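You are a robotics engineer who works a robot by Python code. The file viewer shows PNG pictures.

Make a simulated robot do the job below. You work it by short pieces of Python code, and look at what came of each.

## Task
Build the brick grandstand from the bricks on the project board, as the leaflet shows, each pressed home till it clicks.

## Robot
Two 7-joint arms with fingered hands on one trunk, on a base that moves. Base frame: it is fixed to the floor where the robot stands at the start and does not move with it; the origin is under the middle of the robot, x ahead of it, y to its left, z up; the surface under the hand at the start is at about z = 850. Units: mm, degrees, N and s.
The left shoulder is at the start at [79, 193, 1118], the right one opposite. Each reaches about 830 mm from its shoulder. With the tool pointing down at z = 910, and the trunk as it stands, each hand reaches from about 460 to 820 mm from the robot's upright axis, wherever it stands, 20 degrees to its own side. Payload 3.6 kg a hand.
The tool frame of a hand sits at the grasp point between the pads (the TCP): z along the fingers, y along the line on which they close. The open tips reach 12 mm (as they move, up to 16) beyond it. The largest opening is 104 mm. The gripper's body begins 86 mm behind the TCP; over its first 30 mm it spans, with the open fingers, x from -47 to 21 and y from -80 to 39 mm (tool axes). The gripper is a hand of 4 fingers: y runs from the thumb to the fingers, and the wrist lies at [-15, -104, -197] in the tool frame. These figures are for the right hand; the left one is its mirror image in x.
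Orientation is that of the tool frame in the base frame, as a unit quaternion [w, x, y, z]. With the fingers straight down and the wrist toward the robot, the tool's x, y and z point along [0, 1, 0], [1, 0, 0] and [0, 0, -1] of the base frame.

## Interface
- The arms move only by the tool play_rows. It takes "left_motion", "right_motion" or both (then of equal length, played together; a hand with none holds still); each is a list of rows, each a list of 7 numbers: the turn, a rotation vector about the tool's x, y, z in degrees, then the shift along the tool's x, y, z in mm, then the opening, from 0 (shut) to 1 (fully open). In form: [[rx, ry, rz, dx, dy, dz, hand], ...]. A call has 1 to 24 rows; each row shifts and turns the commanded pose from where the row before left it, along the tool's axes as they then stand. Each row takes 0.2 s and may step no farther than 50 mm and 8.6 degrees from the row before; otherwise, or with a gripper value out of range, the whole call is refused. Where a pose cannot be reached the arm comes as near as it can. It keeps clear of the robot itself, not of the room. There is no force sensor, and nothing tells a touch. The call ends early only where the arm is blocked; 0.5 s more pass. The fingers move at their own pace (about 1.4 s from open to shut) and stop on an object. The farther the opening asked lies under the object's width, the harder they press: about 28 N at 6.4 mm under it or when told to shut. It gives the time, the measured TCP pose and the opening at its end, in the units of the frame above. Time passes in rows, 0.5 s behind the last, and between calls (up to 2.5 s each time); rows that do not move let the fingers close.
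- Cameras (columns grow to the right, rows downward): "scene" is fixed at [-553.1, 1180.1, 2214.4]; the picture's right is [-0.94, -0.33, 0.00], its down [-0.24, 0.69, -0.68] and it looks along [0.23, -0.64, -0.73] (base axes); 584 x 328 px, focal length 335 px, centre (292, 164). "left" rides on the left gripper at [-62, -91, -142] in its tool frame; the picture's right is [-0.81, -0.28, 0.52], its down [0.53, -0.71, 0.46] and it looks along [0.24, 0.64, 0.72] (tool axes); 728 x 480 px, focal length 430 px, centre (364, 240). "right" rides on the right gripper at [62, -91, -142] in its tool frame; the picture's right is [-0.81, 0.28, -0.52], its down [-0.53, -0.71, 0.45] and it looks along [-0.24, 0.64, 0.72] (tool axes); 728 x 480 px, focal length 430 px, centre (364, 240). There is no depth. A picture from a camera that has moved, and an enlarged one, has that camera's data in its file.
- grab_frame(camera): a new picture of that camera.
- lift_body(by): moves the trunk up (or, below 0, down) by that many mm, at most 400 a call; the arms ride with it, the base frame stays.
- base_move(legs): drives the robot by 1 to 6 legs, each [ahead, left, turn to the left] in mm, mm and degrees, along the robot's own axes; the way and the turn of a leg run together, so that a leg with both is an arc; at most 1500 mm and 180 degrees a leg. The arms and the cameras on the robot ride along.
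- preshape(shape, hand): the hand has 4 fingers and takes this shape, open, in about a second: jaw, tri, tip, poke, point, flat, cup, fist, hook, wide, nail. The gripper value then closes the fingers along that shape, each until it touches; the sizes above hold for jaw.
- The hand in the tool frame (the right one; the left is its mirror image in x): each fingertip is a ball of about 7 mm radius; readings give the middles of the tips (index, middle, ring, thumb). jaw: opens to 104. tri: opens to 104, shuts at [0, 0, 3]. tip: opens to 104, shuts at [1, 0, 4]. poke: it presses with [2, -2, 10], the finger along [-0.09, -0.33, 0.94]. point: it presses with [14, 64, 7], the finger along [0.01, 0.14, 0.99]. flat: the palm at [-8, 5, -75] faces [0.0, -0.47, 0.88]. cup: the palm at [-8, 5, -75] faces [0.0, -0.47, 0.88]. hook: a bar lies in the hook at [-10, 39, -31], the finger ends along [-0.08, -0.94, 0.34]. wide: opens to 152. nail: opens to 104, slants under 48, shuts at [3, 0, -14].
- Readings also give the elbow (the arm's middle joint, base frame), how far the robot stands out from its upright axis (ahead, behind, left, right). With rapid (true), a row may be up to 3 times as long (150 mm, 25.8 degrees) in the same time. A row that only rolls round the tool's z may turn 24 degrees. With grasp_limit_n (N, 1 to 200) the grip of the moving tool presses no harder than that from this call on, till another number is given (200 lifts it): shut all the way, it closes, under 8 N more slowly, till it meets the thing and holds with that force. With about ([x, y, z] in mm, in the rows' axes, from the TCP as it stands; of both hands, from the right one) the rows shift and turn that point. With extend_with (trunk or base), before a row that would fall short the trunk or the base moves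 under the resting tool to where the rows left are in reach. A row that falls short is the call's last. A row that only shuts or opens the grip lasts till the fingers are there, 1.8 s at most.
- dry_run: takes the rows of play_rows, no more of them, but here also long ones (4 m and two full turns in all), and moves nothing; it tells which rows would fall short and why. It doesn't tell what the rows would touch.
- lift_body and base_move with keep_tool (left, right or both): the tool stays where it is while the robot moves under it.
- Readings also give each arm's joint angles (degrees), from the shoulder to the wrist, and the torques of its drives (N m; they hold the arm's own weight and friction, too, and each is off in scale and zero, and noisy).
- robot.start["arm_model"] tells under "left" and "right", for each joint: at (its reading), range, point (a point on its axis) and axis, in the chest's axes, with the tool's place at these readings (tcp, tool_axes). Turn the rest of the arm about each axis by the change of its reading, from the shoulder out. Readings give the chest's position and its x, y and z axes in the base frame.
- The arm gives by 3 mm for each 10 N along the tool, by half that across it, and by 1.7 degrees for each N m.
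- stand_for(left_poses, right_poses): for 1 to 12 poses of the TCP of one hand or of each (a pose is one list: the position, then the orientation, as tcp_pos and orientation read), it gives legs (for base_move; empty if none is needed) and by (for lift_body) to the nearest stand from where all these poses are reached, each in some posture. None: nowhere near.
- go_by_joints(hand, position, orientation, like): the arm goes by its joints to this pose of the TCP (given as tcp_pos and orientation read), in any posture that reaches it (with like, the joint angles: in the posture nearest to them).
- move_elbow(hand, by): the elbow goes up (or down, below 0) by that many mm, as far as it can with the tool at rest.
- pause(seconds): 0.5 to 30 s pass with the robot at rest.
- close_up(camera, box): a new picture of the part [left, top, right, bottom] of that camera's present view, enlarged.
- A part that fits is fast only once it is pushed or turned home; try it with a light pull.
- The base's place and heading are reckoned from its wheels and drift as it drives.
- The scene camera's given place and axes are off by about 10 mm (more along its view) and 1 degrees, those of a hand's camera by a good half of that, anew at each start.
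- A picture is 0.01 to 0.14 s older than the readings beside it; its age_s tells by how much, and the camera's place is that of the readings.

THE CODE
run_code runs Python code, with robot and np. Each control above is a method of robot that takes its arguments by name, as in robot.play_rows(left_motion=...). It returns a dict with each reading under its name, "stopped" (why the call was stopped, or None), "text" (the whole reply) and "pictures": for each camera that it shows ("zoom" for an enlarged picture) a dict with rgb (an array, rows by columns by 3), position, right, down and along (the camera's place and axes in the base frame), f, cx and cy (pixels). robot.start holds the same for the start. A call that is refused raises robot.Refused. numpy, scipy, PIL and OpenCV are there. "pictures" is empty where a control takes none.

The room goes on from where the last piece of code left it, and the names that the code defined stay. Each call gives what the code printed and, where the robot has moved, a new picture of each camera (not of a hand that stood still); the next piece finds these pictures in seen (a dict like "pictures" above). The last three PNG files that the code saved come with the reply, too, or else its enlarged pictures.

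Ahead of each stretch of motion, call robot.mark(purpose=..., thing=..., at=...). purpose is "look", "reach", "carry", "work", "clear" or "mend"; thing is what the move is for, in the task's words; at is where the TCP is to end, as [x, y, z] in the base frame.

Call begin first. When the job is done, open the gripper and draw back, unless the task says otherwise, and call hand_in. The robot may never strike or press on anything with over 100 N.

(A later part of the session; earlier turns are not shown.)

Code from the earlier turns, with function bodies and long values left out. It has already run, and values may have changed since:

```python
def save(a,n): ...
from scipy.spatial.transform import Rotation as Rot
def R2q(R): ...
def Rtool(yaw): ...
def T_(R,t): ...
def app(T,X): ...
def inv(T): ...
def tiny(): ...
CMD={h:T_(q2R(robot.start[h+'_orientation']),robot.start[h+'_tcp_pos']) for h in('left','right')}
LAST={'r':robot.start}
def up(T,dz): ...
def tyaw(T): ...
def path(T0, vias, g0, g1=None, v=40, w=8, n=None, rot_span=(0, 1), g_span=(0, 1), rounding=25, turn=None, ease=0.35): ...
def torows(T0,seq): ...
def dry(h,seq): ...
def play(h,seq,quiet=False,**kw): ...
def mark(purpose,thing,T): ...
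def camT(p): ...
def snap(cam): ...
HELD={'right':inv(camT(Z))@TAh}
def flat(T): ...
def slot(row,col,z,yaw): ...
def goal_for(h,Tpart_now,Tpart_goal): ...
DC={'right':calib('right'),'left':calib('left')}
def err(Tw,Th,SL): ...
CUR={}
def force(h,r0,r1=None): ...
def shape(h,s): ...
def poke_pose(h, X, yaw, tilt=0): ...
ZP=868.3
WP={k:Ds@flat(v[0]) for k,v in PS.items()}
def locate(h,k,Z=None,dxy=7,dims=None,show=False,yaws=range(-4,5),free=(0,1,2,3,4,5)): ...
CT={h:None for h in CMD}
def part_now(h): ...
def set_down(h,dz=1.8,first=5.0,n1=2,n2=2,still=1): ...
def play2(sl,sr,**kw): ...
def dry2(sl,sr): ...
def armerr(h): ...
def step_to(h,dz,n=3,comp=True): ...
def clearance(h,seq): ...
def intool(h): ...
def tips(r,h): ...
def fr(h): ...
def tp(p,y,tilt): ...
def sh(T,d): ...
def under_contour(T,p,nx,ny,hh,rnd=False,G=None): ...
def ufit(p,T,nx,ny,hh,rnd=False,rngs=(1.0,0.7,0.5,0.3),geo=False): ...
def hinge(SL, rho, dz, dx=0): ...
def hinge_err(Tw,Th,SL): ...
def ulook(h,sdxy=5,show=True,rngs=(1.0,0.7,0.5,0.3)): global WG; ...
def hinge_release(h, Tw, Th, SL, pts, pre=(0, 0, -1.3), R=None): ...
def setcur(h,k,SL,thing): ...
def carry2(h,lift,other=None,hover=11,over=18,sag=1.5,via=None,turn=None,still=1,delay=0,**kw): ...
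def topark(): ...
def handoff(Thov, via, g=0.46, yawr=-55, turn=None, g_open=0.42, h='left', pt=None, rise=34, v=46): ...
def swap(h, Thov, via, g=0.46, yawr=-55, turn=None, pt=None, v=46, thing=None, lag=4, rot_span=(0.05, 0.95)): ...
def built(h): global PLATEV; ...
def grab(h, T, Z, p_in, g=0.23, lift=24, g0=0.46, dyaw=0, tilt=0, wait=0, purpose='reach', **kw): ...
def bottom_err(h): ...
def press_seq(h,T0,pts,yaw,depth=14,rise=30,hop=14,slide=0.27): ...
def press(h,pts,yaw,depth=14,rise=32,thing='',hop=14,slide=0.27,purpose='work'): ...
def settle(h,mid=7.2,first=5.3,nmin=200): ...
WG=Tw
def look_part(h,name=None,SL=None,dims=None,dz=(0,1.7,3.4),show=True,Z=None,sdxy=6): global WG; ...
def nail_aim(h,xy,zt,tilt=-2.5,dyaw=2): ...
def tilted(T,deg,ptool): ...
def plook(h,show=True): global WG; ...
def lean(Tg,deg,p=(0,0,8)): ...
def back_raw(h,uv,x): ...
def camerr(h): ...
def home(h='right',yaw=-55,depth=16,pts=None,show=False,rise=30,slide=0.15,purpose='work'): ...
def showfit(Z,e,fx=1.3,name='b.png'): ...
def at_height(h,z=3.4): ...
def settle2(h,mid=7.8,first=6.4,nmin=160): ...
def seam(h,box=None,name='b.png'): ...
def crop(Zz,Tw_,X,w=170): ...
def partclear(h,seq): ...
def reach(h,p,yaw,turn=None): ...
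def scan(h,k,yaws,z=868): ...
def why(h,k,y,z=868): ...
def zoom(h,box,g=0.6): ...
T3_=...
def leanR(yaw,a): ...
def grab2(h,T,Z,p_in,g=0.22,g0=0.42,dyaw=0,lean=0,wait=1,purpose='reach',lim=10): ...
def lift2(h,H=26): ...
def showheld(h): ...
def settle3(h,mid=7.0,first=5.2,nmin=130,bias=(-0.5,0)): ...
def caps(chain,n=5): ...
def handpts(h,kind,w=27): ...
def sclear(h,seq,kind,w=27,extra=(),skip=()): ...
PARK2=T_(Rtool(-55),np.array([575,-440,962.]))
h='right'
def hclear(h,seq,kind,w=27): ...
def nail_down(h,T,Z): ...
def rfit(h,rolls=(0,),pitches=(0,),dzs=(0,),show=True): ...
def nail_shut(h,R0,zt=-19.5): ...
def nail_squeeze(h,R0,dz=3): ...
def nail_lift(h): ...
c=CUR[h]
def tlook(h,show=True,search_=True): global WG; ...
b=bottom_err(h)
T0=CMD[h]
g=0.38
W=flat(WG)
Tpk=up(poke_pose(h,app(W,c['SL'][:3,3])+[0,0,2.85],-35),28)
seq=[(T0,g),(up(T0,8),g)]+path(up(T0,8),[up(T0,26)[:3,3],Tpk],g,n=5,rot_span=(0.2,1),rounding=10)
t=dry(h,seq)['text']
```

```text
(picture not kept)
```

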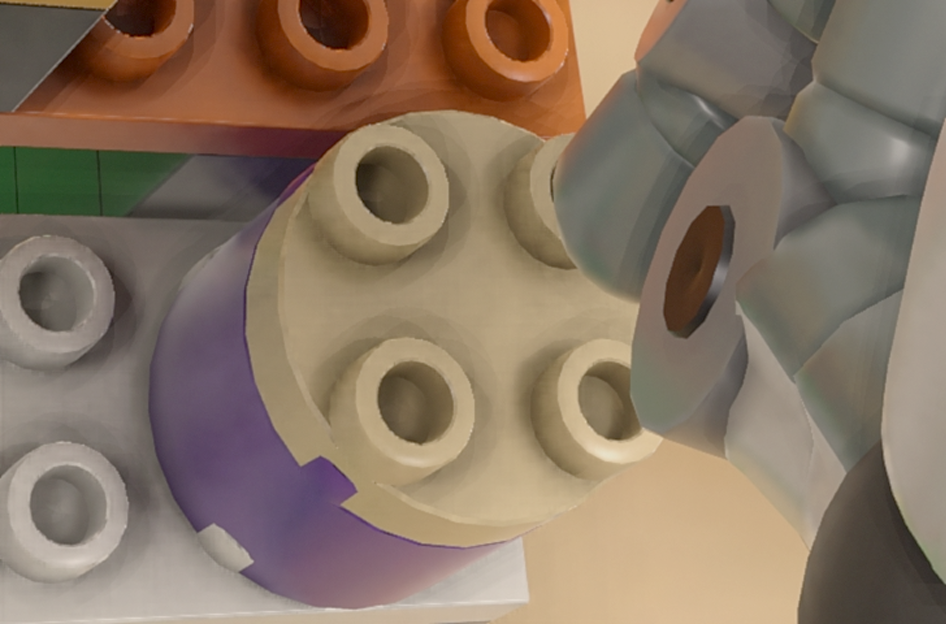

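```python
built('right'); h='left'; setcur(h,'T1',slot(1.5,4.5,51.2,-90),'tan round plate')
mark('reach','tan round plate',up(CMD[h],-62)); shape(h,'nail')
T,e,Z=locate(h,'T1'); R0=nail_down(h,T,Z)
```

```text
nail 96.0 [[-0.1, 55.9, 3.6], [9.5, -3.6, -43.6], [24.9, -7.1, -55.6], [0.1, -58.7, 2.2]] None
T1 pos [569.92 297.1  868.87] yaw -2.36 tilt(x,y) [0.16 0.07] studs 4 edges 259 moved [ 0.1 -0.7 -0.3]
reach ok ['O1 370']
t 525.9 left tcp [572.8 294.3 858.6] yaw -90.8 | meas-cmd [-0.6  1.2  2.5] rot [ 0.2  0.1 -0. ] | w 43.5 stopped None
t 525.9 w 43.5 idx [-1.3, 28.8, -14.3] th [-1.0, -30.9, -15.4] ring z -55.1 [1.33, -4.39, 5.64, 1.33, 0.64, 0.2, -0.02]
n 224 [570.3 296.5 868.3] yaw -92.3 roll(near up) -0.2 pitch(left up) 0.1 in tool [-4.9 -3.3 -8.6]
tips in part frame: idx [31.8  4.4  6.9] thumb [-27.9   3.2   5.8]
at 526 s; pictures: scene, left, _.png, a.png
```

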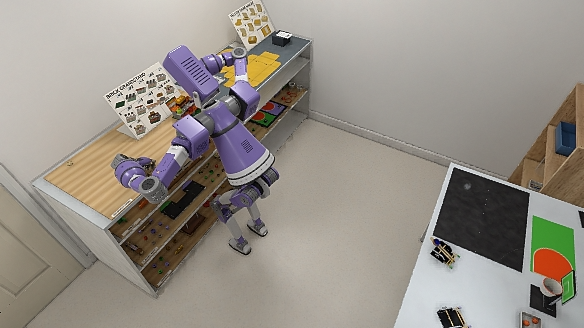

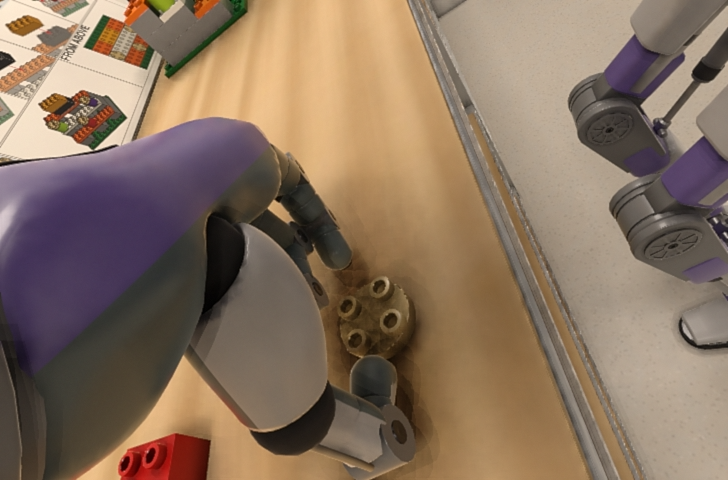

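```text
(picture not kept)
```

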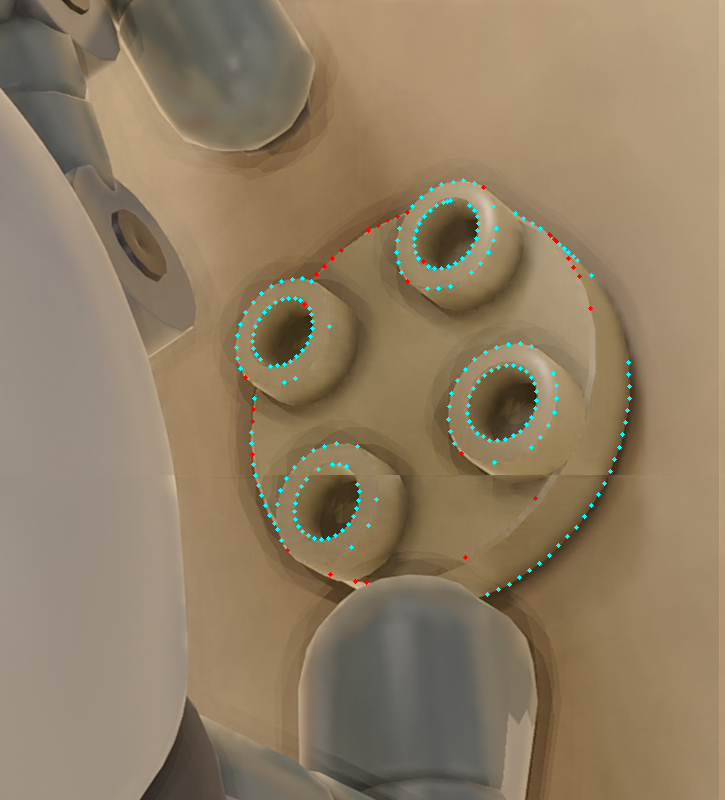

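```python
def nail_stand(h,R0,zt=-19.5):
    sx=1 if h=='right' else -1
    T0=CMD[h]; Tg=nail_aim(h,[1.8*sx,-3],zt,dyaw=-1*sx); I=intool(h).copy(); T1=Tg.copy(); T1[2,3]=T0[2,3]-2
    r=play(h,[(T1,0.42)]+path(T1,[Tg],0.42,n=2)+[(Tg,0.42)]); print(tips(r,h),force(h,R0).round(1))
    HELD[h]=inv(CT[h]@DC[h])@T_(I[:3,:3],np.array([1.8*sx,-3,-15.3])); rfit(h,dzs=(0,2)); return intool(h)[0,3]-1.8*sx
def nail_close(h,R0):
    r=play(h,[(CMD[h],0.0)],grasp_limit_n=4,quiet=True); print(tips(r,h),force(h,R0).round(1)); rfit(h,rolls=(0,10,-10),dzs=(0,2))
dx=nail_stand(h,R0); print('dx',round(dx,1))
if abs(dx)<1.4: nail_close(h,R0)
```

```text
t 526.9 left tcp [569.2 293.7 852.5] yaw -91.4 | meas-cmd [-1.1  0.8  7.3] rot [ 0.1 -0.4 -0.2] | w 43.8 stopped None
t 526.9 w 43.8 idx [-1.3, 28.8, -14.3] th [-1.1, -29.2, -15.2] ring z -55.1 [-1.3  3.1 11.9]
n 194 [569.8 296.7 868.7] yaw -92.3 roll(near up) 0.5 pitch(left up) -0.4 in tool [ -2.3  -3.7 -15.6]
tips in part frame: idx [32.5  1.5  0.3] thumb [-25.5   0.7  -1.6]
dx -0.5
t 528.2 w 28.5 idx [-3.5, 18.3, -14.4] th [-2.5, -24.5, -16.4] ring z -56.6 [0.5 3.8 9.2]
n 177 [568.9 297.7 869.1] yaw -93.2 roll(near up) 0.4 pitch(left up) -0.0 in tool [ -3.6  -3.2 -16.8]
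tips in part frame: idx [21.6  0.8 -1.4] thumb [-21.3   0.4  -1.4]
at 528 s; pictures: scene, left, _.png, a.png
```

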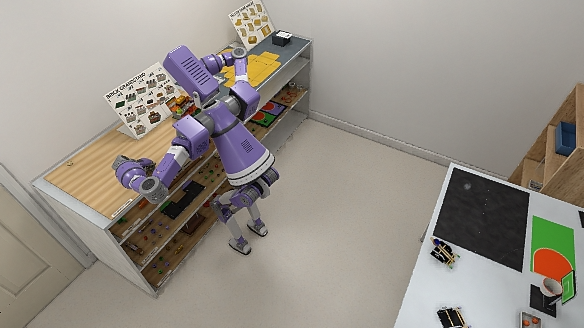

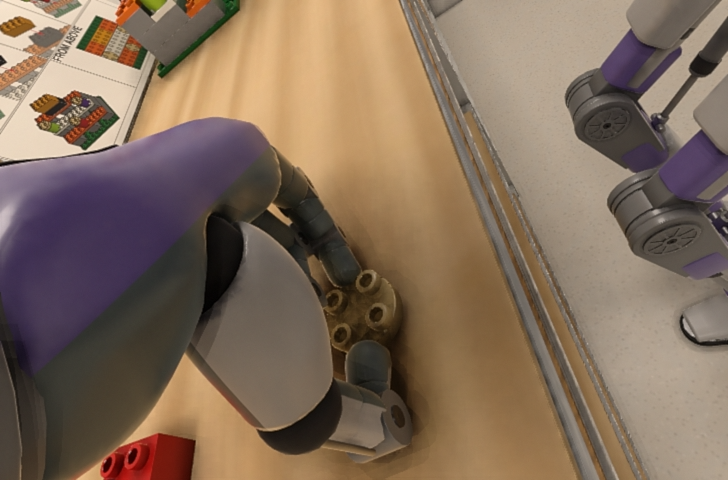

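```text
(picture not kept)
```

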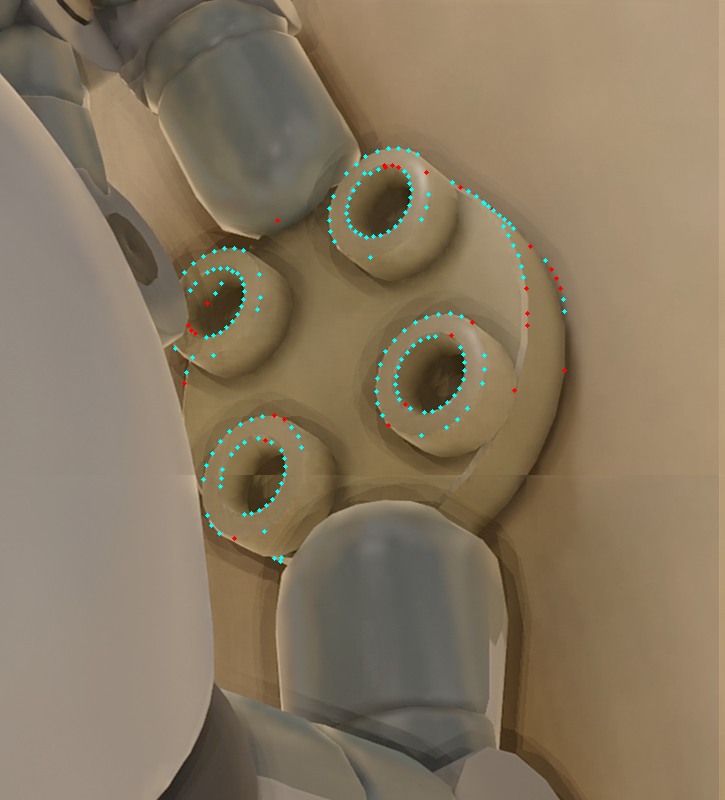

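```python
T=nail_squeeze(h,R0,1.8)
tilt_=np.degrees(np.arccos(T[2,2])); rz=LAST['r'][h+'_fingertips'][2][2]
if rz>-62.5:
    r=play(h,[(CMD[h],0.0)],quiet=True); print(tips(r,h)); rz=r[h+'_fingertips'][2][2]
if tilt_<4 and rz<-62 and 24.5<LAST['r'][h+'_grip_width']<29.5: nail_lift(h)
```

```text
t 529.0 left tcp [572.2 295.5 852. ] yaw -91.2 | meas-cmd [1.9 2.7 8. ] rot [ 0.2 -0.3  0.1] | w 27.3 stopped None
t 529.0 w 27.3 idx [-2.0, 19.5, -12.9] th [-1.9, -22.8, -16.4] ring z -63.9 [-0.7  6.4 13.5]
n 195 [568.7 295.2 869.6] yaw -92.6 roll(near up) 0.4 pitch(left up) -0.1 in tool [ -3.9  -1.5 -16. ]
tips in part frame: idx [21.2  2.4 -1.6] thumb [-21.3   1.5  -1.2]
t 530.4 left tcp [570.1 293.9 875.6] yaw -91.4 | meas-cmd [-0.2  1.1  1.6] rot [-0.1 -0.  -0.2] | w 26.3 stopped None
t 530.4 w 26.3 idx [-3.1, 18.6, -14.2] th [-2.2, -23.3, -14.5] ring z -66.3
n 192 [567.2 294.5 892. ] yaw -92.5 roll(near up) 0.6 pitch(left up) 0.8 in tool [ -3.9  -1.  -13.2]
tips in part frame: idx [19.4  1.3  2.5] thumb [-22.4   1.3  -0.6]
at 530 s; pictures: scene, left, _.png, a.png
```

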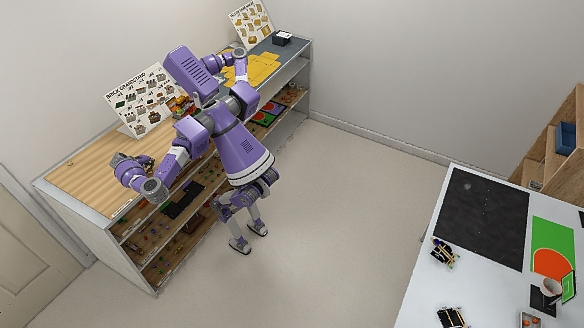

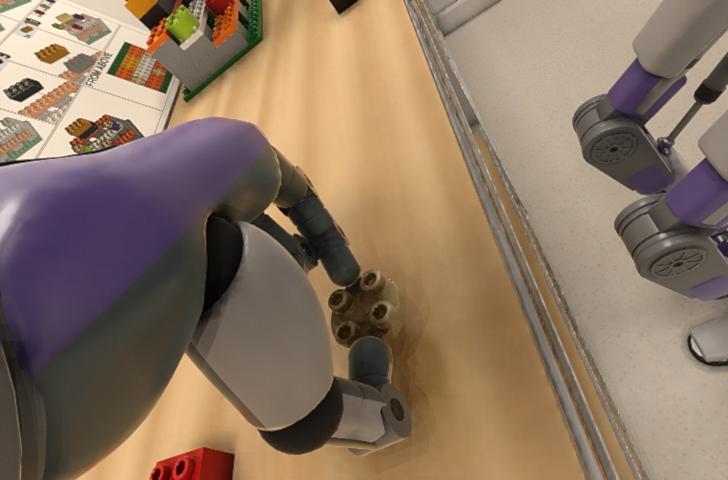

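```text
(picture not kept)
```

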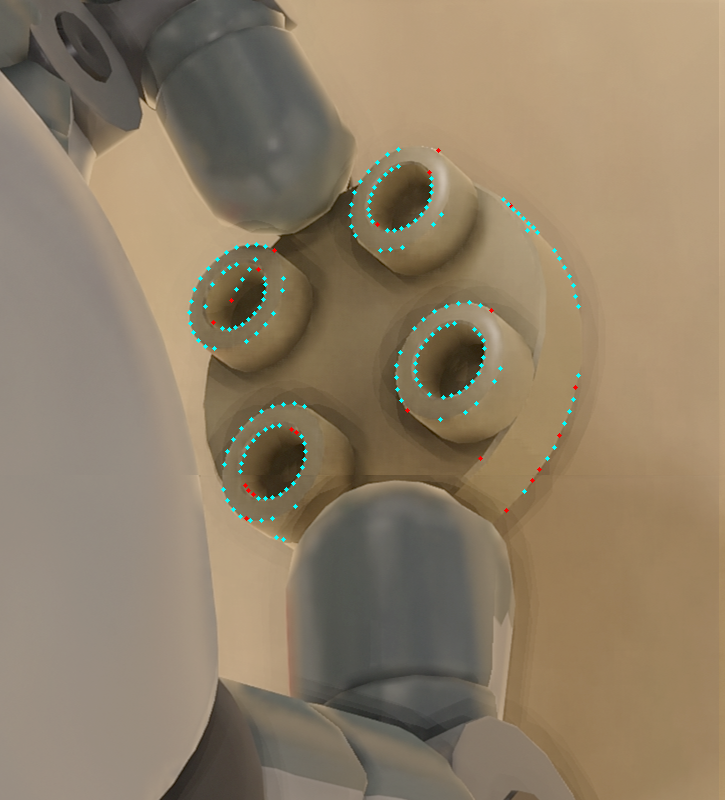

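```python
c=CUR[h]; W=flat(WG); W[2,3]=ZP; Tn=part_now(h)
Tp=goal_for(h,Tn,W@c['SL']); Tv=up(Tp,12); print(Tp[:3,3].round(1),tyaw(Tp))
seq=path(CMD[h],[[575,250,905],[598,-110,938],up(Tv,16)[:3,3],Tv],0.0,v=40,w=6,rounding=40,rot_span=(0.1,0.7)); seq=seq[:-1]+path(seq[-2][0],[Tv],0.0,n=2); seq+=[seq[-1]]
sr=path(CMD['right'],[[625,-330,978],PARK2],1.0,v=35)
print(len(seq),clearance(h,seq),sclear(h,seq[9:]+[(up(Tp,3.4),0)],'nail'),sclear('right',sr,'poke')); t=dry2(seq,sr); print(t[:40])
if t.startswith('every'):
    mark('carry','tan round plate',Tp); r=play2(seq,sr); print(tips(r,h)); tlook(h)
```

```text
[ 619.5 -223.7  906.3] -94.95684891803832
18 leaflet 96 wall 282 ['Gr 65', 'Gr 44', 'Gr 38', 'Y 23', 'Y 15', 'Y 8', 'Y 7', 'Gr 5', 'Gr 5', 'Gr 3'] ['T2 27', 'T2 44', 'T2 68', 'T2 95', 'T2 116', 'T2 126']
every row is in reach
left fingertips at
t 534.3 left tcp [ 615.6 -220.   922.4] yaw -95.3 | meas-cmd [-3.9  3.7  4.1] rot [-0.1 -0.2 -0.3] | w 25.1 stopped None
t 534.3 right tcp [ 574.4 -439.7  964.4] yaw -55.1 | meas-cmd [-0.6  0.3  2.4] rot [ 0.1 -0.1 -0.1] | w 0.0 stopped None
t 534.3 w 25.1 idx [-3.5, 20.1, -13.8] th [-2.2, -21.4, -15.0] ring z -66.3
n 232 [ 613.4 -219.9  936.1] yaw -96.9 roll(near up) 4.2 pitch(left up) 2.6 in tool [ -3.7   0.5 -12.6]
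tips in part frame: idx [19.2  1.   4.1] thumb [-22.1   0.8  -1.1]
plate pos [ 649.6  -226.68  868.18] yaw -6.13 tilt(x,y) [-0.04 -0.13] 16 0.08 | held n 233 slip d [ 0.   -0.02  0.01] rot [-0.01  0.02 -0.  ]
   ERR d [-4.72  3.01 16.75] rot [ 4.09 -2.65 -0.9 ] | torq [15.33, 0.66, 6.85, -1.16, 0.06, 0.85, -0.04]
slip d [ 1.52  0.19 -0.49] rot [ 2.51  4.22 -0.63] bottom [-4.23  3.75 16.79]
at 534 s; pictures: scene, right, left, _.png, a.png
```

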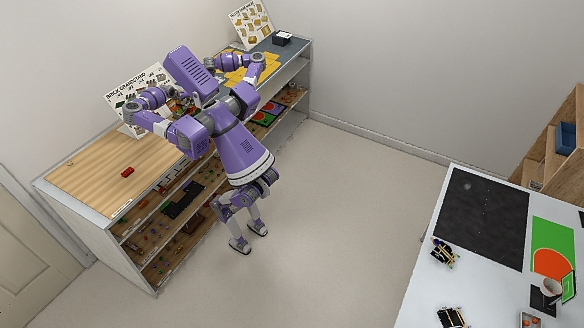

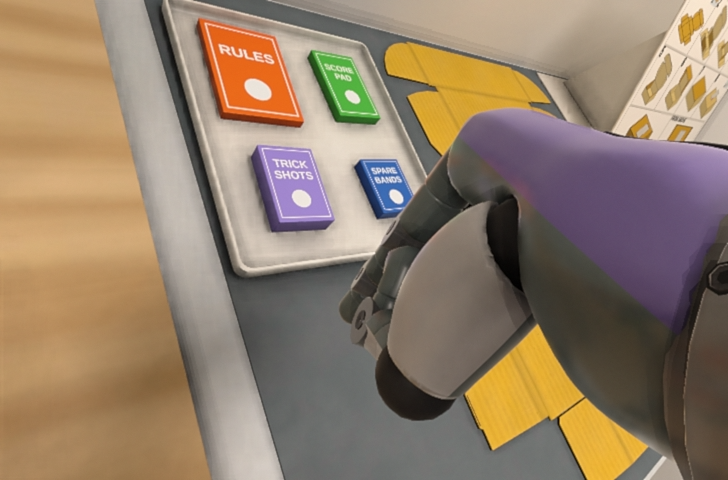

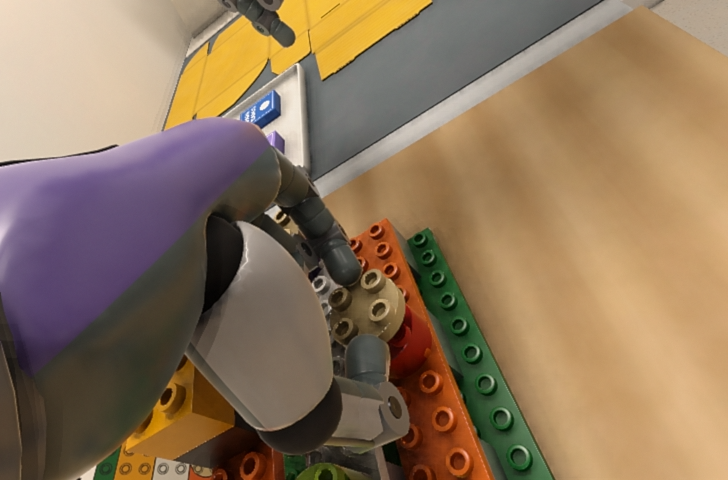

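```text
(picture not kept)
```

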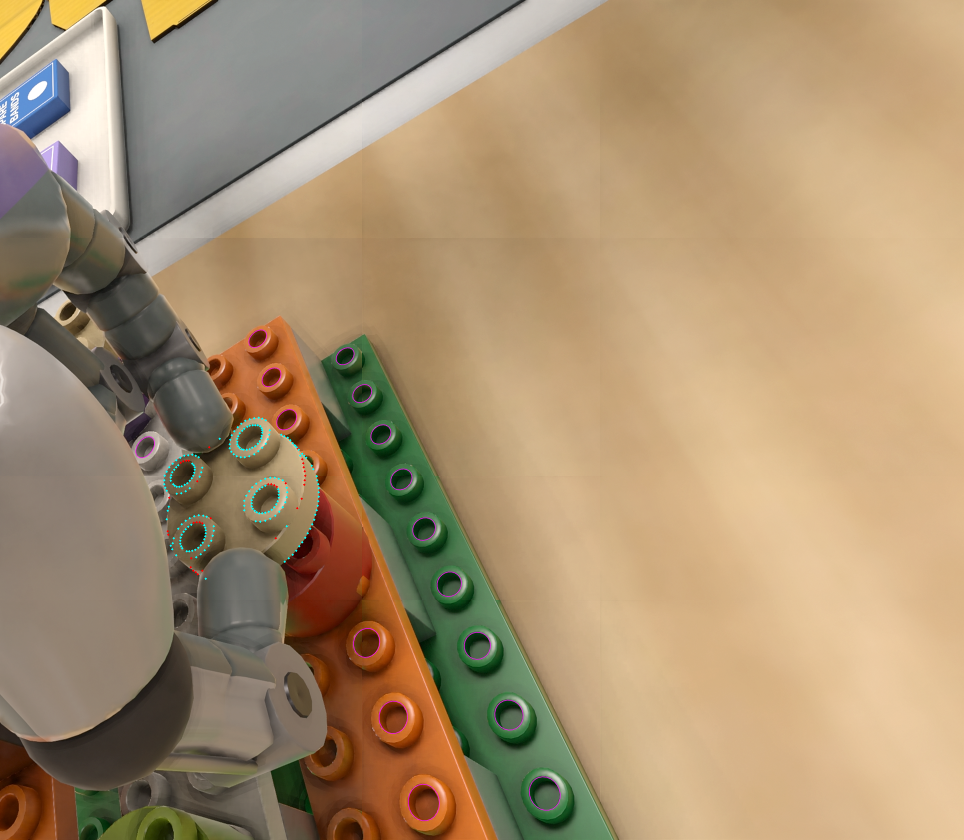

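```python
def toward(h,dz,k=1.0,off=(0,0)):
    # goal with only a share k of the tilt taken out, foot centre over its place
    c=CUR[h]; E=err(WG,c['Th'],c['SL']); rv=Rot.from_matrix(E[:3,:3]).as_rotvec()*np.array([1-k,1-k,0])
    b0=c['SL'][:3,3]+[0,0,-c['h']-4]; A=T_(np.eye(3),b0); SLt=A@T_(Rot.from_rotvec(rv).as_matrix(),[0,0,0])@inv(A)@c['SL']
    return goal_for(h,c['Th'],WG@sh(up(SLt,dz),np.array([off[0],off[1],0.])))
Tp=toward(h,7.0,0.6); print(sclear(h,[(Tp,0),(up(Tp,-4),0)],'nail'))
r=play(h,path(CMD[h],[Tp],0.0,n=3)); print(tips(r,h)); tlook(h)
```

```text
['Y 1', 'Rr -1']
t 535.2 left tcp [ 617.9 -228.1  912.3] yaw -94.1 | meas-cmd [-5.2 -0.1  3.8] rot [-0.2  0.1 -0.2] | w 25.1 stopped None
t 535.2 w 25.1 idx [-3.5, 20.1, -13.8] th [-2.2, -21.4, -15.0] ring z -66.3
n 241 [ 618.  -227.9  924.9] yaw -96.2 roll(near up) 1.6 pitch(left up) 1.1 in tool [ -3.7   0.6 -12.5]
tips in part frame: idx [19.1  1.1  4.2] thumb [-22.1   0.8  -1. ]
plate pos [ 649.22 -228.87  868.12] yaw -6.19 tilt(x,y) [-0.08 -0.01] 17 0.06 | held n 235 slip d [-0.02 -0.02  0.03] rot [ 0.02 -0.    0.  ]
   ERR d [ 0.87 -2.34  5.64] rot [ 1.55 -1.05 -0.03] | torq [15.83, 0.46, 7.1, -0.5, 0.05, 0.83, 0.02]
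slip d [ 0.07 -0.01 -0.07] rot [ 0.1  -0.03 -0.04] bottom [ 1.06 -2.06  5.64]
at 535 s; pictures: scene, left, _.png, a.png
```

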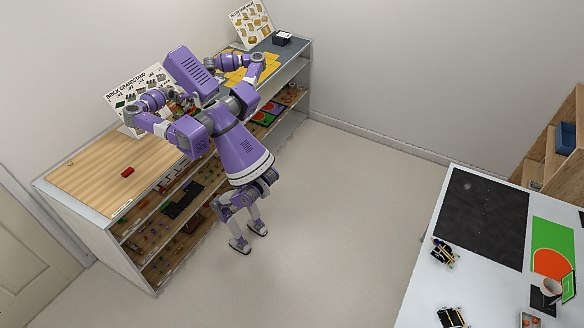

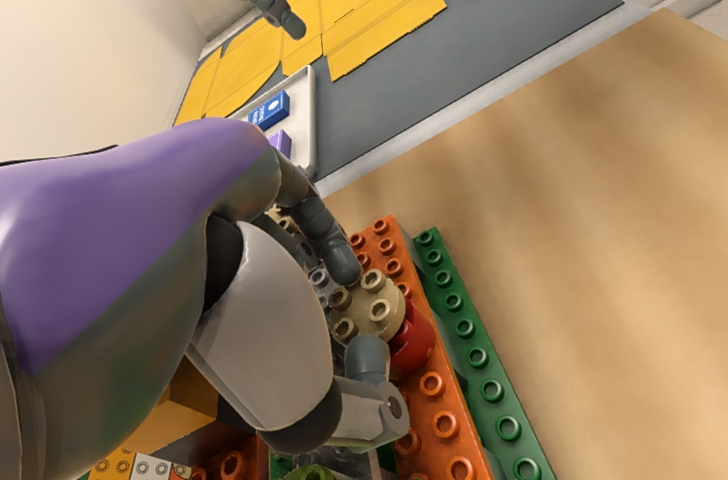

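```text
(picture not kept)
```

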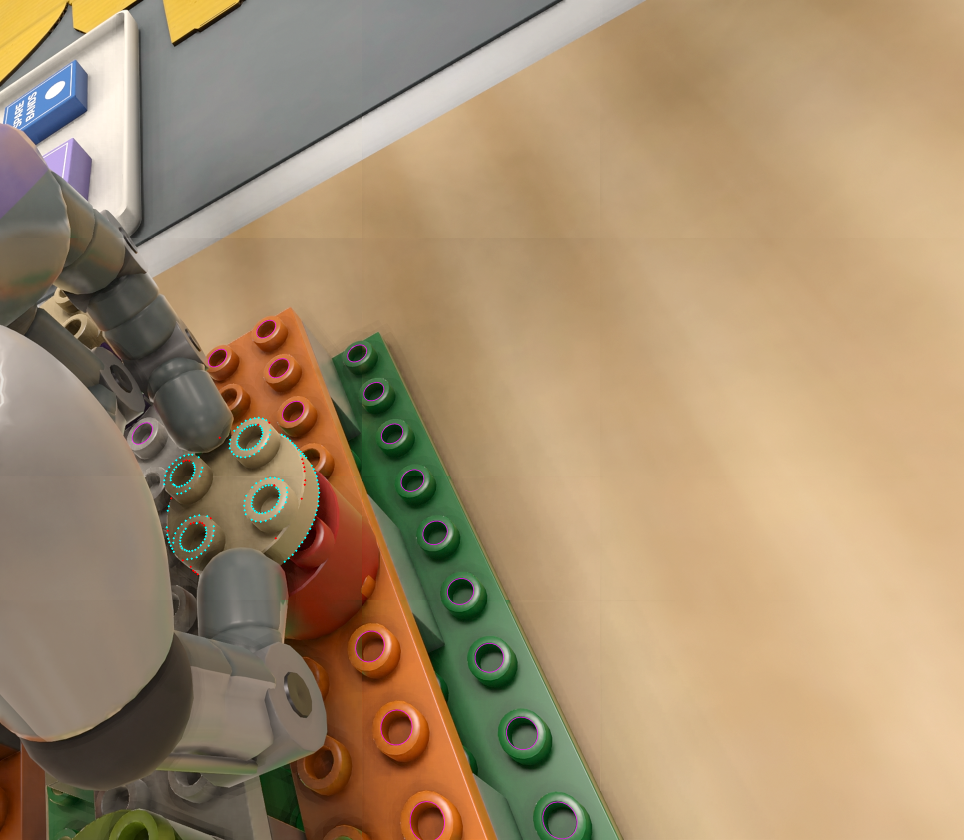

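```python
T1=toward(h,5.6,0.5); T2=toward(h,2.4,0.5)
r=play(h,[(T1,0.0),(up(T1,-0.4),0.0)]+path(up(T1,-0.4),[T2],0.0,n=2)+[(T2,0.0)]); print(tips(r,h)); tlook(h); at_height(h,3.4); at_height(h,4.0)
```

```text
t 536.3 left tcp [ 618.3 -224.9  908.8] yaw -94.1 | meas-cmd [-3.9  1.   3.5] rot [-0.4 -0.3 -0.2] | w 25.1 stopped None
t 536.3 w 25.1 idx [-3.5, 20.1, -13.8] th [-0.4, -21.6, -15.2] ring z -66.3
n 235 [ 616.8 -225.3  922.6] yaw -96.3 roll(near up) 0.7 pitch(left up) -0.1 in tool [ -3.6   0.6 -12.7]
tips in part frame: idx [19.1  0.9  4.1] thumb [-22.4   2.5  -1.1]
plate pos [ 648.38 -228.45  868.19] yaw -6.21 tilt(x,y) [0.06 0.03] 16 0.18 | held n 237 slip d [ 0.06  0.01 -0.05] rot [-0.   -0.04 -0.02]
   ERR d [ 0.18 -0.38  3.12] rot [ 0.71  0.07 -0.13] | torq [14.17, -0.66, 5.84, -0.62, 0.1, 0.45, -0.06]
slip d [0.04 0.16 0.11] rot [-0.91  0.   -0.16] bottom [ 0.17 -0.25  3.12]
at 3.4 n 227 d [ 0.06 -0.12  3.4 ] rot [ 0.85  0.09 -0.09] bottom [0.05 0.04 3.4 ]
at 4.0 n 209 d [-0.18  0.44  4.  ] rot [1.16 0.08 0.01] bottom [-0.2   0.65  4.  ]
at 536 s; pictures: scene, _.png, a.png
```

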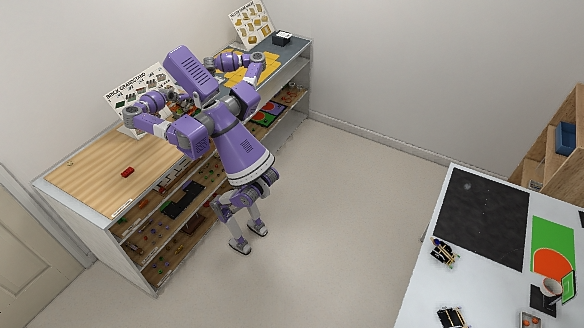

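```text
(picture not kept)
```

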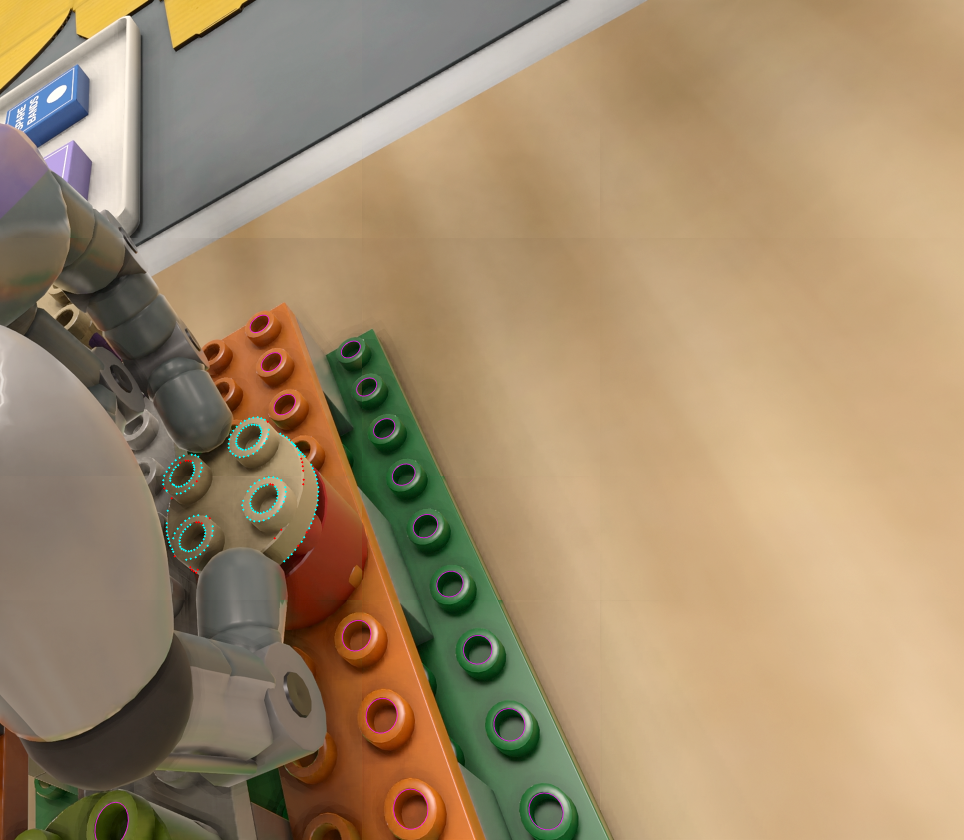

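```python
WP['T3']=flat(T3_); WP['T3'][2,3]=868.3
def t3poses(yaw,tilt=-2.5):
    R=Rtool(yaw)@Rot.from_euler('x',tilt,degrees=True).as_matrix(); P=WP['T3'][:3,3]
    Tg=T_(R,P-R@np.array([-1.8,-3,-19.5])); return [up(Tg,55),up(Tg,10),Tg,up(tilted(Tg,-1.5,[0,-22,-5]),-3.5)]
for yaw in (49.7,-40.3):
    Ps=t3poses(yaw); seq=path(CMD[h],[up(CMD[h],40)[:3,3],[600,0,970],[850,290,950],Ps[0]],0.42,n=14,turn=yaw-tyaw(CMD[h]))+[(T_t,0.42) for T_t in Ps[1:]]
    print(yaw,clearance(h,seq[-4:]),robot.dry_run(left_motion=torows(CMD[h],seq))['text'].split('\n')[0][:450])
    pl=[list(T_t[:3,3])+list(R2q(T_t[:3,:3])) for T_t in Ps]
    try: print(robot.stand_for(left_poses=[[float(x) for x in p_] for p_ in pl])['text'][:300])
    except Exception as ex: print(ex)
tiny()
```

```text
49.7 leaflet 170 wall 16 left hand would fall short: row 5, 14, 15, 16, 17 (row 5: joint 4 at its end (1 is at the shoulder); short by 33.0 mm and 5.0 degrees; the last pose is in reach with the trunk moved by -200.0 mm; with extend_with the robot looks for a place from which the rows are in reach)
legs: [[-75.0, 450.0, 0.0], [0.0, 0.0, -60.0]]
by: -100.0
-40.3 leaflet 283 wall -13 left hand would fall short: row 12, 13, 14, 15, 16, 17 (row 12: the arm is stretched; short by 40.0 mm and 3.0 degrees; no clear posture reaches the last pose from here; it does with the base 200.0 mm ahead and 0.0 to the left; with extend_with the robot looks for a place from which the rows are in reach)
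legs: [[-75.0, 525.0, 0.0], [0.0, 0.0, -60.0]]
by: -100.0
at 536 s; pictures: scene, _.png
```

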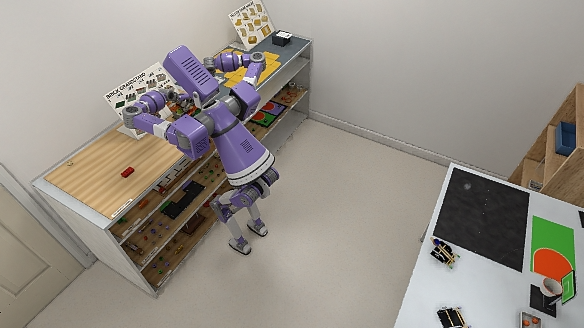

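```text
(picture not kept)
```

```python
tipL=np.array([-2.4,2.0,3.3]); P3=WP['T3'][:3,3]
def pokeL(yaw,tilt,P): R=Rtool(yaw)@Rot.from_euler('x',tilt,degrees=True).as_matrix(); return T_(R,P+[0,0,2.85]-R@tipL)
T0=up(CMD[h],34)
for yaw,tilt in ((25,-20),(35,-18),(15,-22)):
    Tc=pokeL(yaw,tilt,P3); Th3=up(Tc,38); Te=pokeL(yaw,tilt,np.array([905,345,868.3]))
    s1=path(T0,[[610,-150,975],[690,10,975],[850,270,950],Th3],0.42,v=47,w=8.5,rounding=60,rot_span=(0.08,0.97),turn=yaw-tyaw(T0))
    seq=[(T0,0.42)]+s1[::2]+[(Th3,1.0),(up(Tc,-4),1.0),(up(Te,-4),1.0)]
    Rn=Rtool(49.7)@Rot.from_euler('x',-2.5,degrees=True).as_matrix(); seq+=[(T_(Rn,np.array([905,345,905.])),1.0),(T_(Rn,np.array([905,345,844.])),1.0)]
    print(yaw,tilt,len(s1),clearance(h,s1+[(Tc,0)]),sclear(h,s1[:7],'nail',44),robot.dry_run(left_motion=torows(CMD[h],seq))['text'].split('\n')[0][:300])
tiny()
```

```text
25 -20 20 leaflet 64 wall 21 ['Y 18', 'Y 31', 'Y 48', 'Gr 58', 'Gr 78', 'O2 110', 'O2 147'] every row is in reach
35 -18 20 leaflet 65 wall 22 ['Y 18', 'Y 31', 'Y 48', 'Gr 58', 'Gr 78', 'O2 110', 'O2 148'] every row is in reach
15 -22 20 leaflet 64 wall 20 ['Y 18', 'Y 31', 'Y 49', 'Gr 58', 'Gr 78', 'O2 110', 'O2 147'] every row is in reach
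at 536 s; pictures: scene, _.png
```

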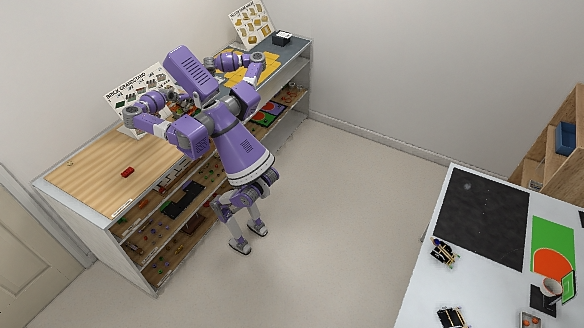

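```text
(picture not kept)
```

```python
h='left'; T0=CMD[h]; g=0.38; fx=flat(WG)[:3,0]
seq=[(T0,g),(sh(up(T0,7),-0.5*fx),g),(sh(up(T0,20),-3*fx),g),(sh(up(T0,34),-7*fx),g)]
mark('clear','tan round plate',seq[-1][0]); play(h,seq,grasp_limit_n=200,quiet=True)
Tc=pokeL(35,-18,P3); Th3=up(Tc,38); T0=CMD[h]
s1=path(T0,[[605,-150,975],[690,10,975],[850,270,950],Th3],g,v=47,w=8.5,rounding=60,rot_span=(0.08,0.97),turn=35-tyaw(T0))
c=CUR['right']=dict(CUR[h]); W=flat(WG); W[2,3]=ZP
Tpk=up(poke_pose('right',app(W,c['SL'][:3,3])+[0,0,2.85],-85),30)
s2=path(CMD['right'],[[596,-290,972],up(Tpk,10)[:3,3],Tpk],1.0,v=35); s2=[(CMD['right'],1.0)]*max(6,len(s1)-len(s2))+s2
print(len(s1),len(s2),clearance(h,s1),sclear('right',s2[-7:]+[(up(Tpk,-33),1)],'poke')); t=dry2(s1,s2); print(t[:100])
if t.startswith('every'):
    mark('reach','tan round plate',Tc); play2(s1,s2); look_part('right',dz=(3.2,3.9),show=True)
```

```text
20 20 leaflet 65 wall 22 ['T2 86', 'T2 59', 'T2 39', 'T2 34', 'T2 34', 'Y 39', 'Rr 32', 'Rr -1']
every row is in reach
left fingertips at the last pose, as now bent (base frame): [[1053.0, 380.0, 9
t 542.9 left tcp [1034.6  369.8  914.4] yaw 34.8 | meas-cmd [-0.8 -1.4  2.7] rot [-0.3 -0.  -0.3] | w 40.2 stopped None
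t 542.9 right tcp [ 613.4 -220.8  955.1] yaw -85.3 | meas-cmd [-0.8  0.4 -0.8] rot [-0.3 -0.  -0.3] | w 0.0 stopped None
plate pos [ 646.85 -226.57  867.6 ] yaw -6.30 tilt(x,y) [-0.01 -0.05] 46 0.19 | part n 220  ERR d [ 0.2  -0.35  3.17] rot [1.41 0.32 0.04]
at 543 s; pictures: scene, right, left, a.png
```

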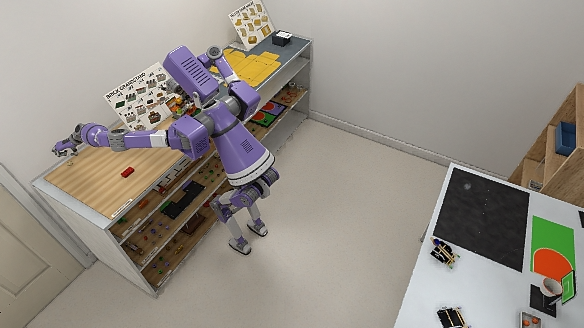

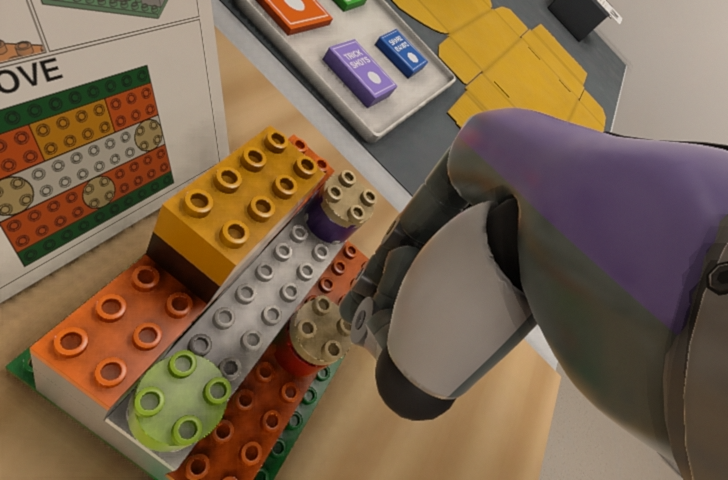

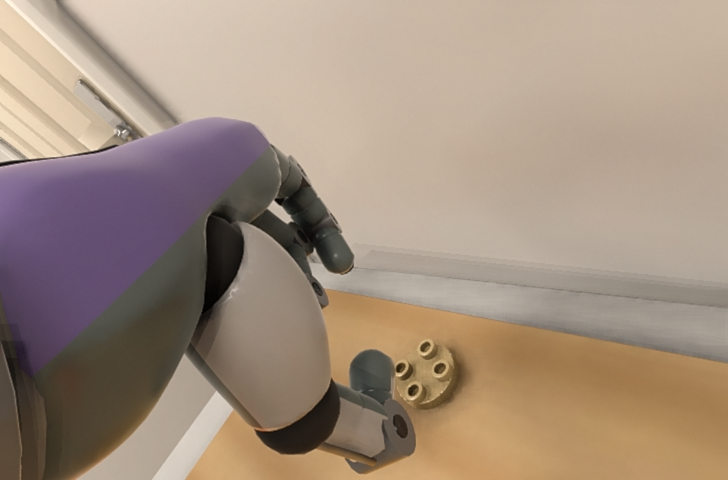

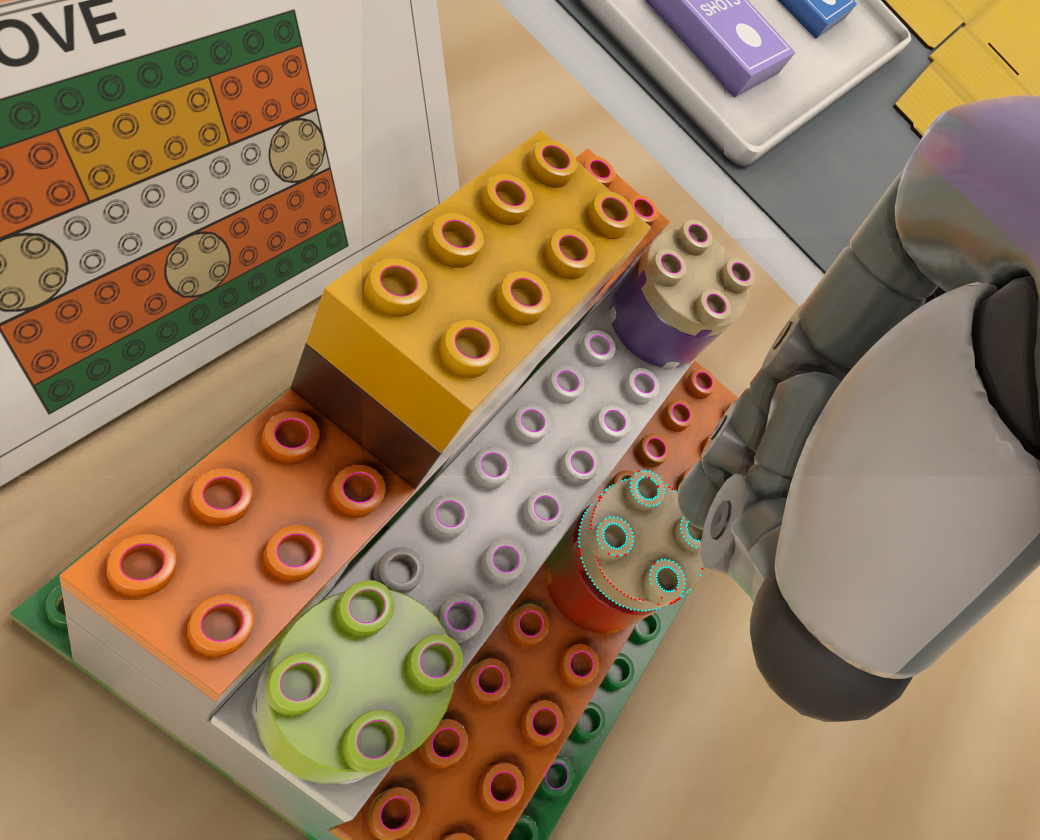

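```python
ok=home('right',yaw=-85,depth=15,slide=0.05,pts=[[-32.8,1.6,51.2]],show=False); seam('right')
```

```text
t 544.8 right tcp [ 614.8 -219.3  926.7] yaw -85.3 | meas-cmd [ 0.8 -0.6 14.9] rot [-0.2 -0.8 -0.3] | w 0.0 stopped None
F [-4.8 -5.9 29.5] [3.1, -2.2, 2.0]
plate pos [ 648.28 -226.16  867.28] yaw -6.17 tilt(x,y) [-0.07  0.06] 47 0.2 | part n 212  ERR d [ 0.17 -0.1  -0.3 ] rot [-0.4   0.47 -0.11]
seated
[(140, 'd [-0.    0.   -0.24] rot [-0.46 -0.09  0.  ]'), (141, 'd [ 0.    0.   -0.24] rot [-0.45 -0.07 -0.  ]'), (139, 'd [ 0.    0.   -0.19] rot [ 0.01 -0.28 -0.  ]')]
at 546 s; pictures: scene, right, _.png, b.png
```

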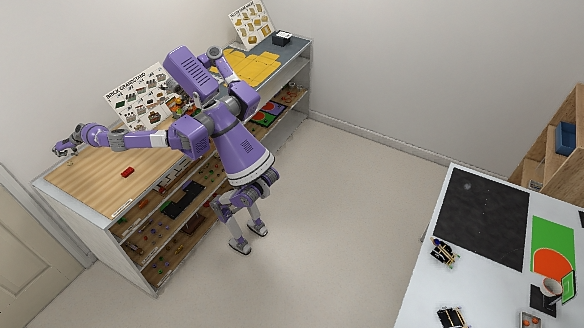

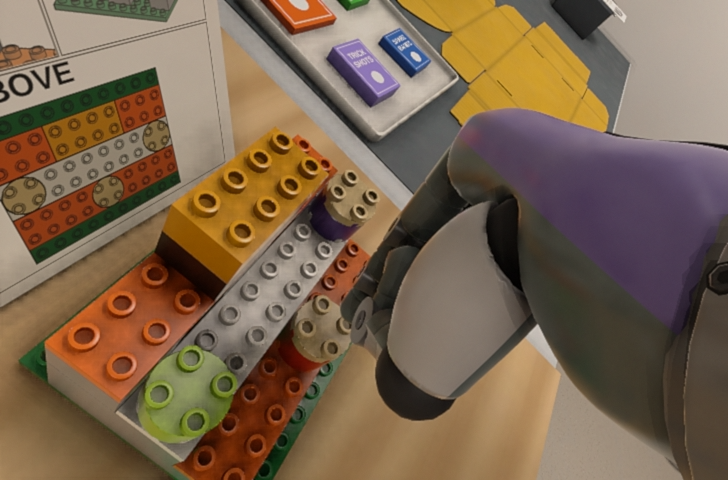

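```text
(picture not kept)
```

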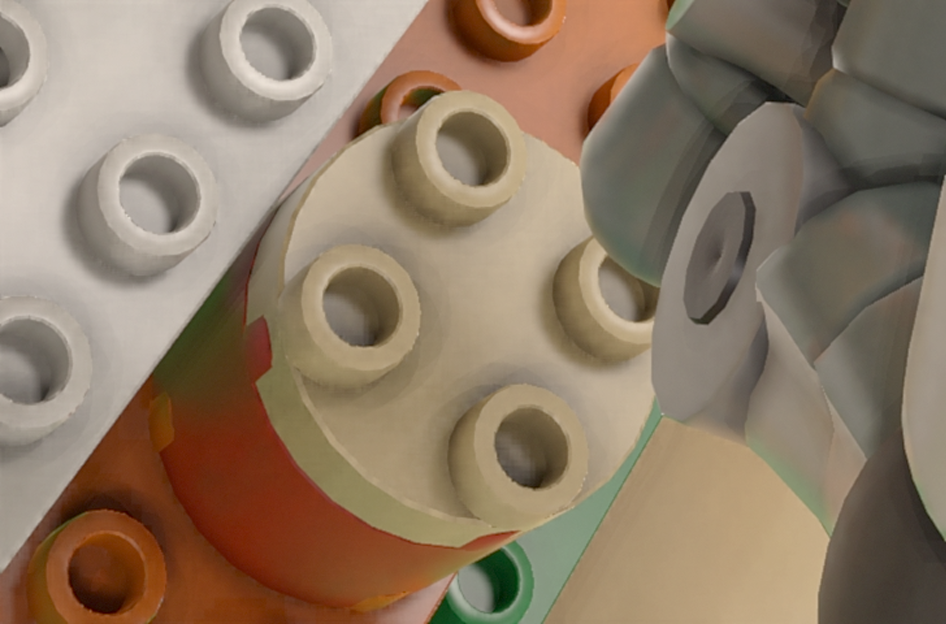

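```python
built('right'); h='left'; setcur(h,'T3',slot(3.5,0.5,70.4,0),'tan round plate')
T,e,Z=locate(h,'T3'); HELD[h]=inv(camT(Z))@flat(T); mark('reach','tan round plate',Tc); r=shape(h,'poke'); tiny()
Tw=CMD[h]@intool(h); print(Tw[:3,3].round(1),armerr(h).round(1))
```

```text
T3 pos [1038.24  373.36  868.47] yaw 48.85 tilt(x,y) [ 0.12 -0.03] studs 4 edges 248 moved [-0.9  2.4  0.2]
poke 0.0 [[0.1, 5.9, 4.8], [8.0, -2.8, -42.4], [25.3, -7.3, -52.0], [-10.0, 1.3, -40.1]] None
[1039.9  377.1  864.3] [-1.9 -2.7  3.7]
at 547 s; pictures: scene, left, _.png
```

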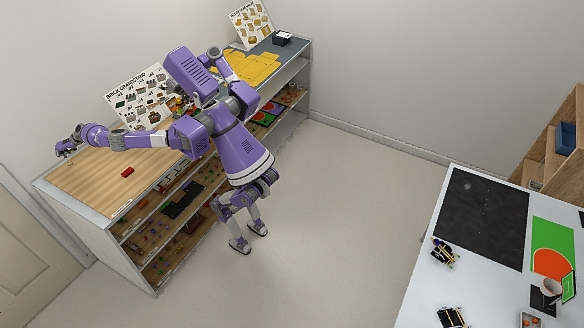

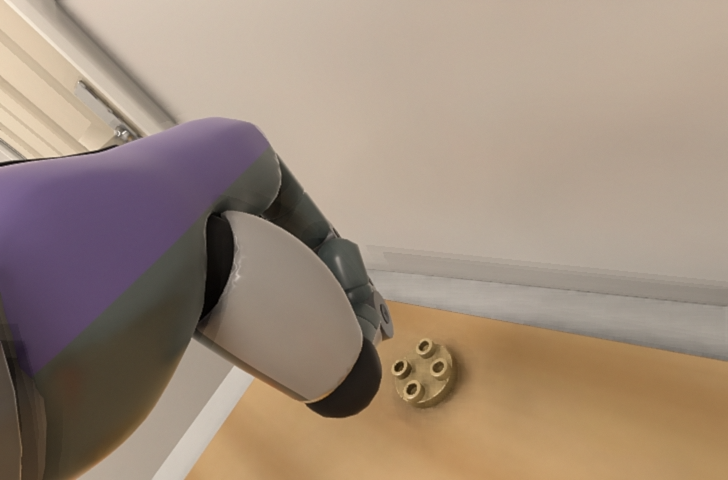

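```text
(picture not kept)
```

```python
tipL=np.array([-1.8,2.8,3.6]); Tc=pokeL(35,-18,Tw[:3,3]); Td=up(Tc,-3.5); Te=sh(Td,np.array([-134,-28,0.]))
R0=LAST['r']; seq=path(CMD[h],[up(Tc,7)[:3,3],Td],1.0,n=5,rounding=4)+[(Td,1.0)]
t=dry(h,seq+path(Td,[Te],1.0,n=8))['text']; print(t[:40])
if t.startswith('every'):
    mark('work','tan round plate',Te); r=play(h,seq); print(force(h,R0).round(1),r['left_fingertips'][0])
    snap(h); save(zoom(h,[300,240,460,380],0.7),'b.png')
```

```text
every row is in reach
left fingertips at
t 549.2 left tcp [1035.3  374.   874.6] yaw 35.0 | meas-cmd [-0.4 -2.4  8.3] rot [-0.2 -0.4 -0.2] | w 0.0 stopped None
[-1.6 -0.7  9.8] [-2.0, 1.5, 2.9]
at 549 s; pictures: scene, left, b.png
```

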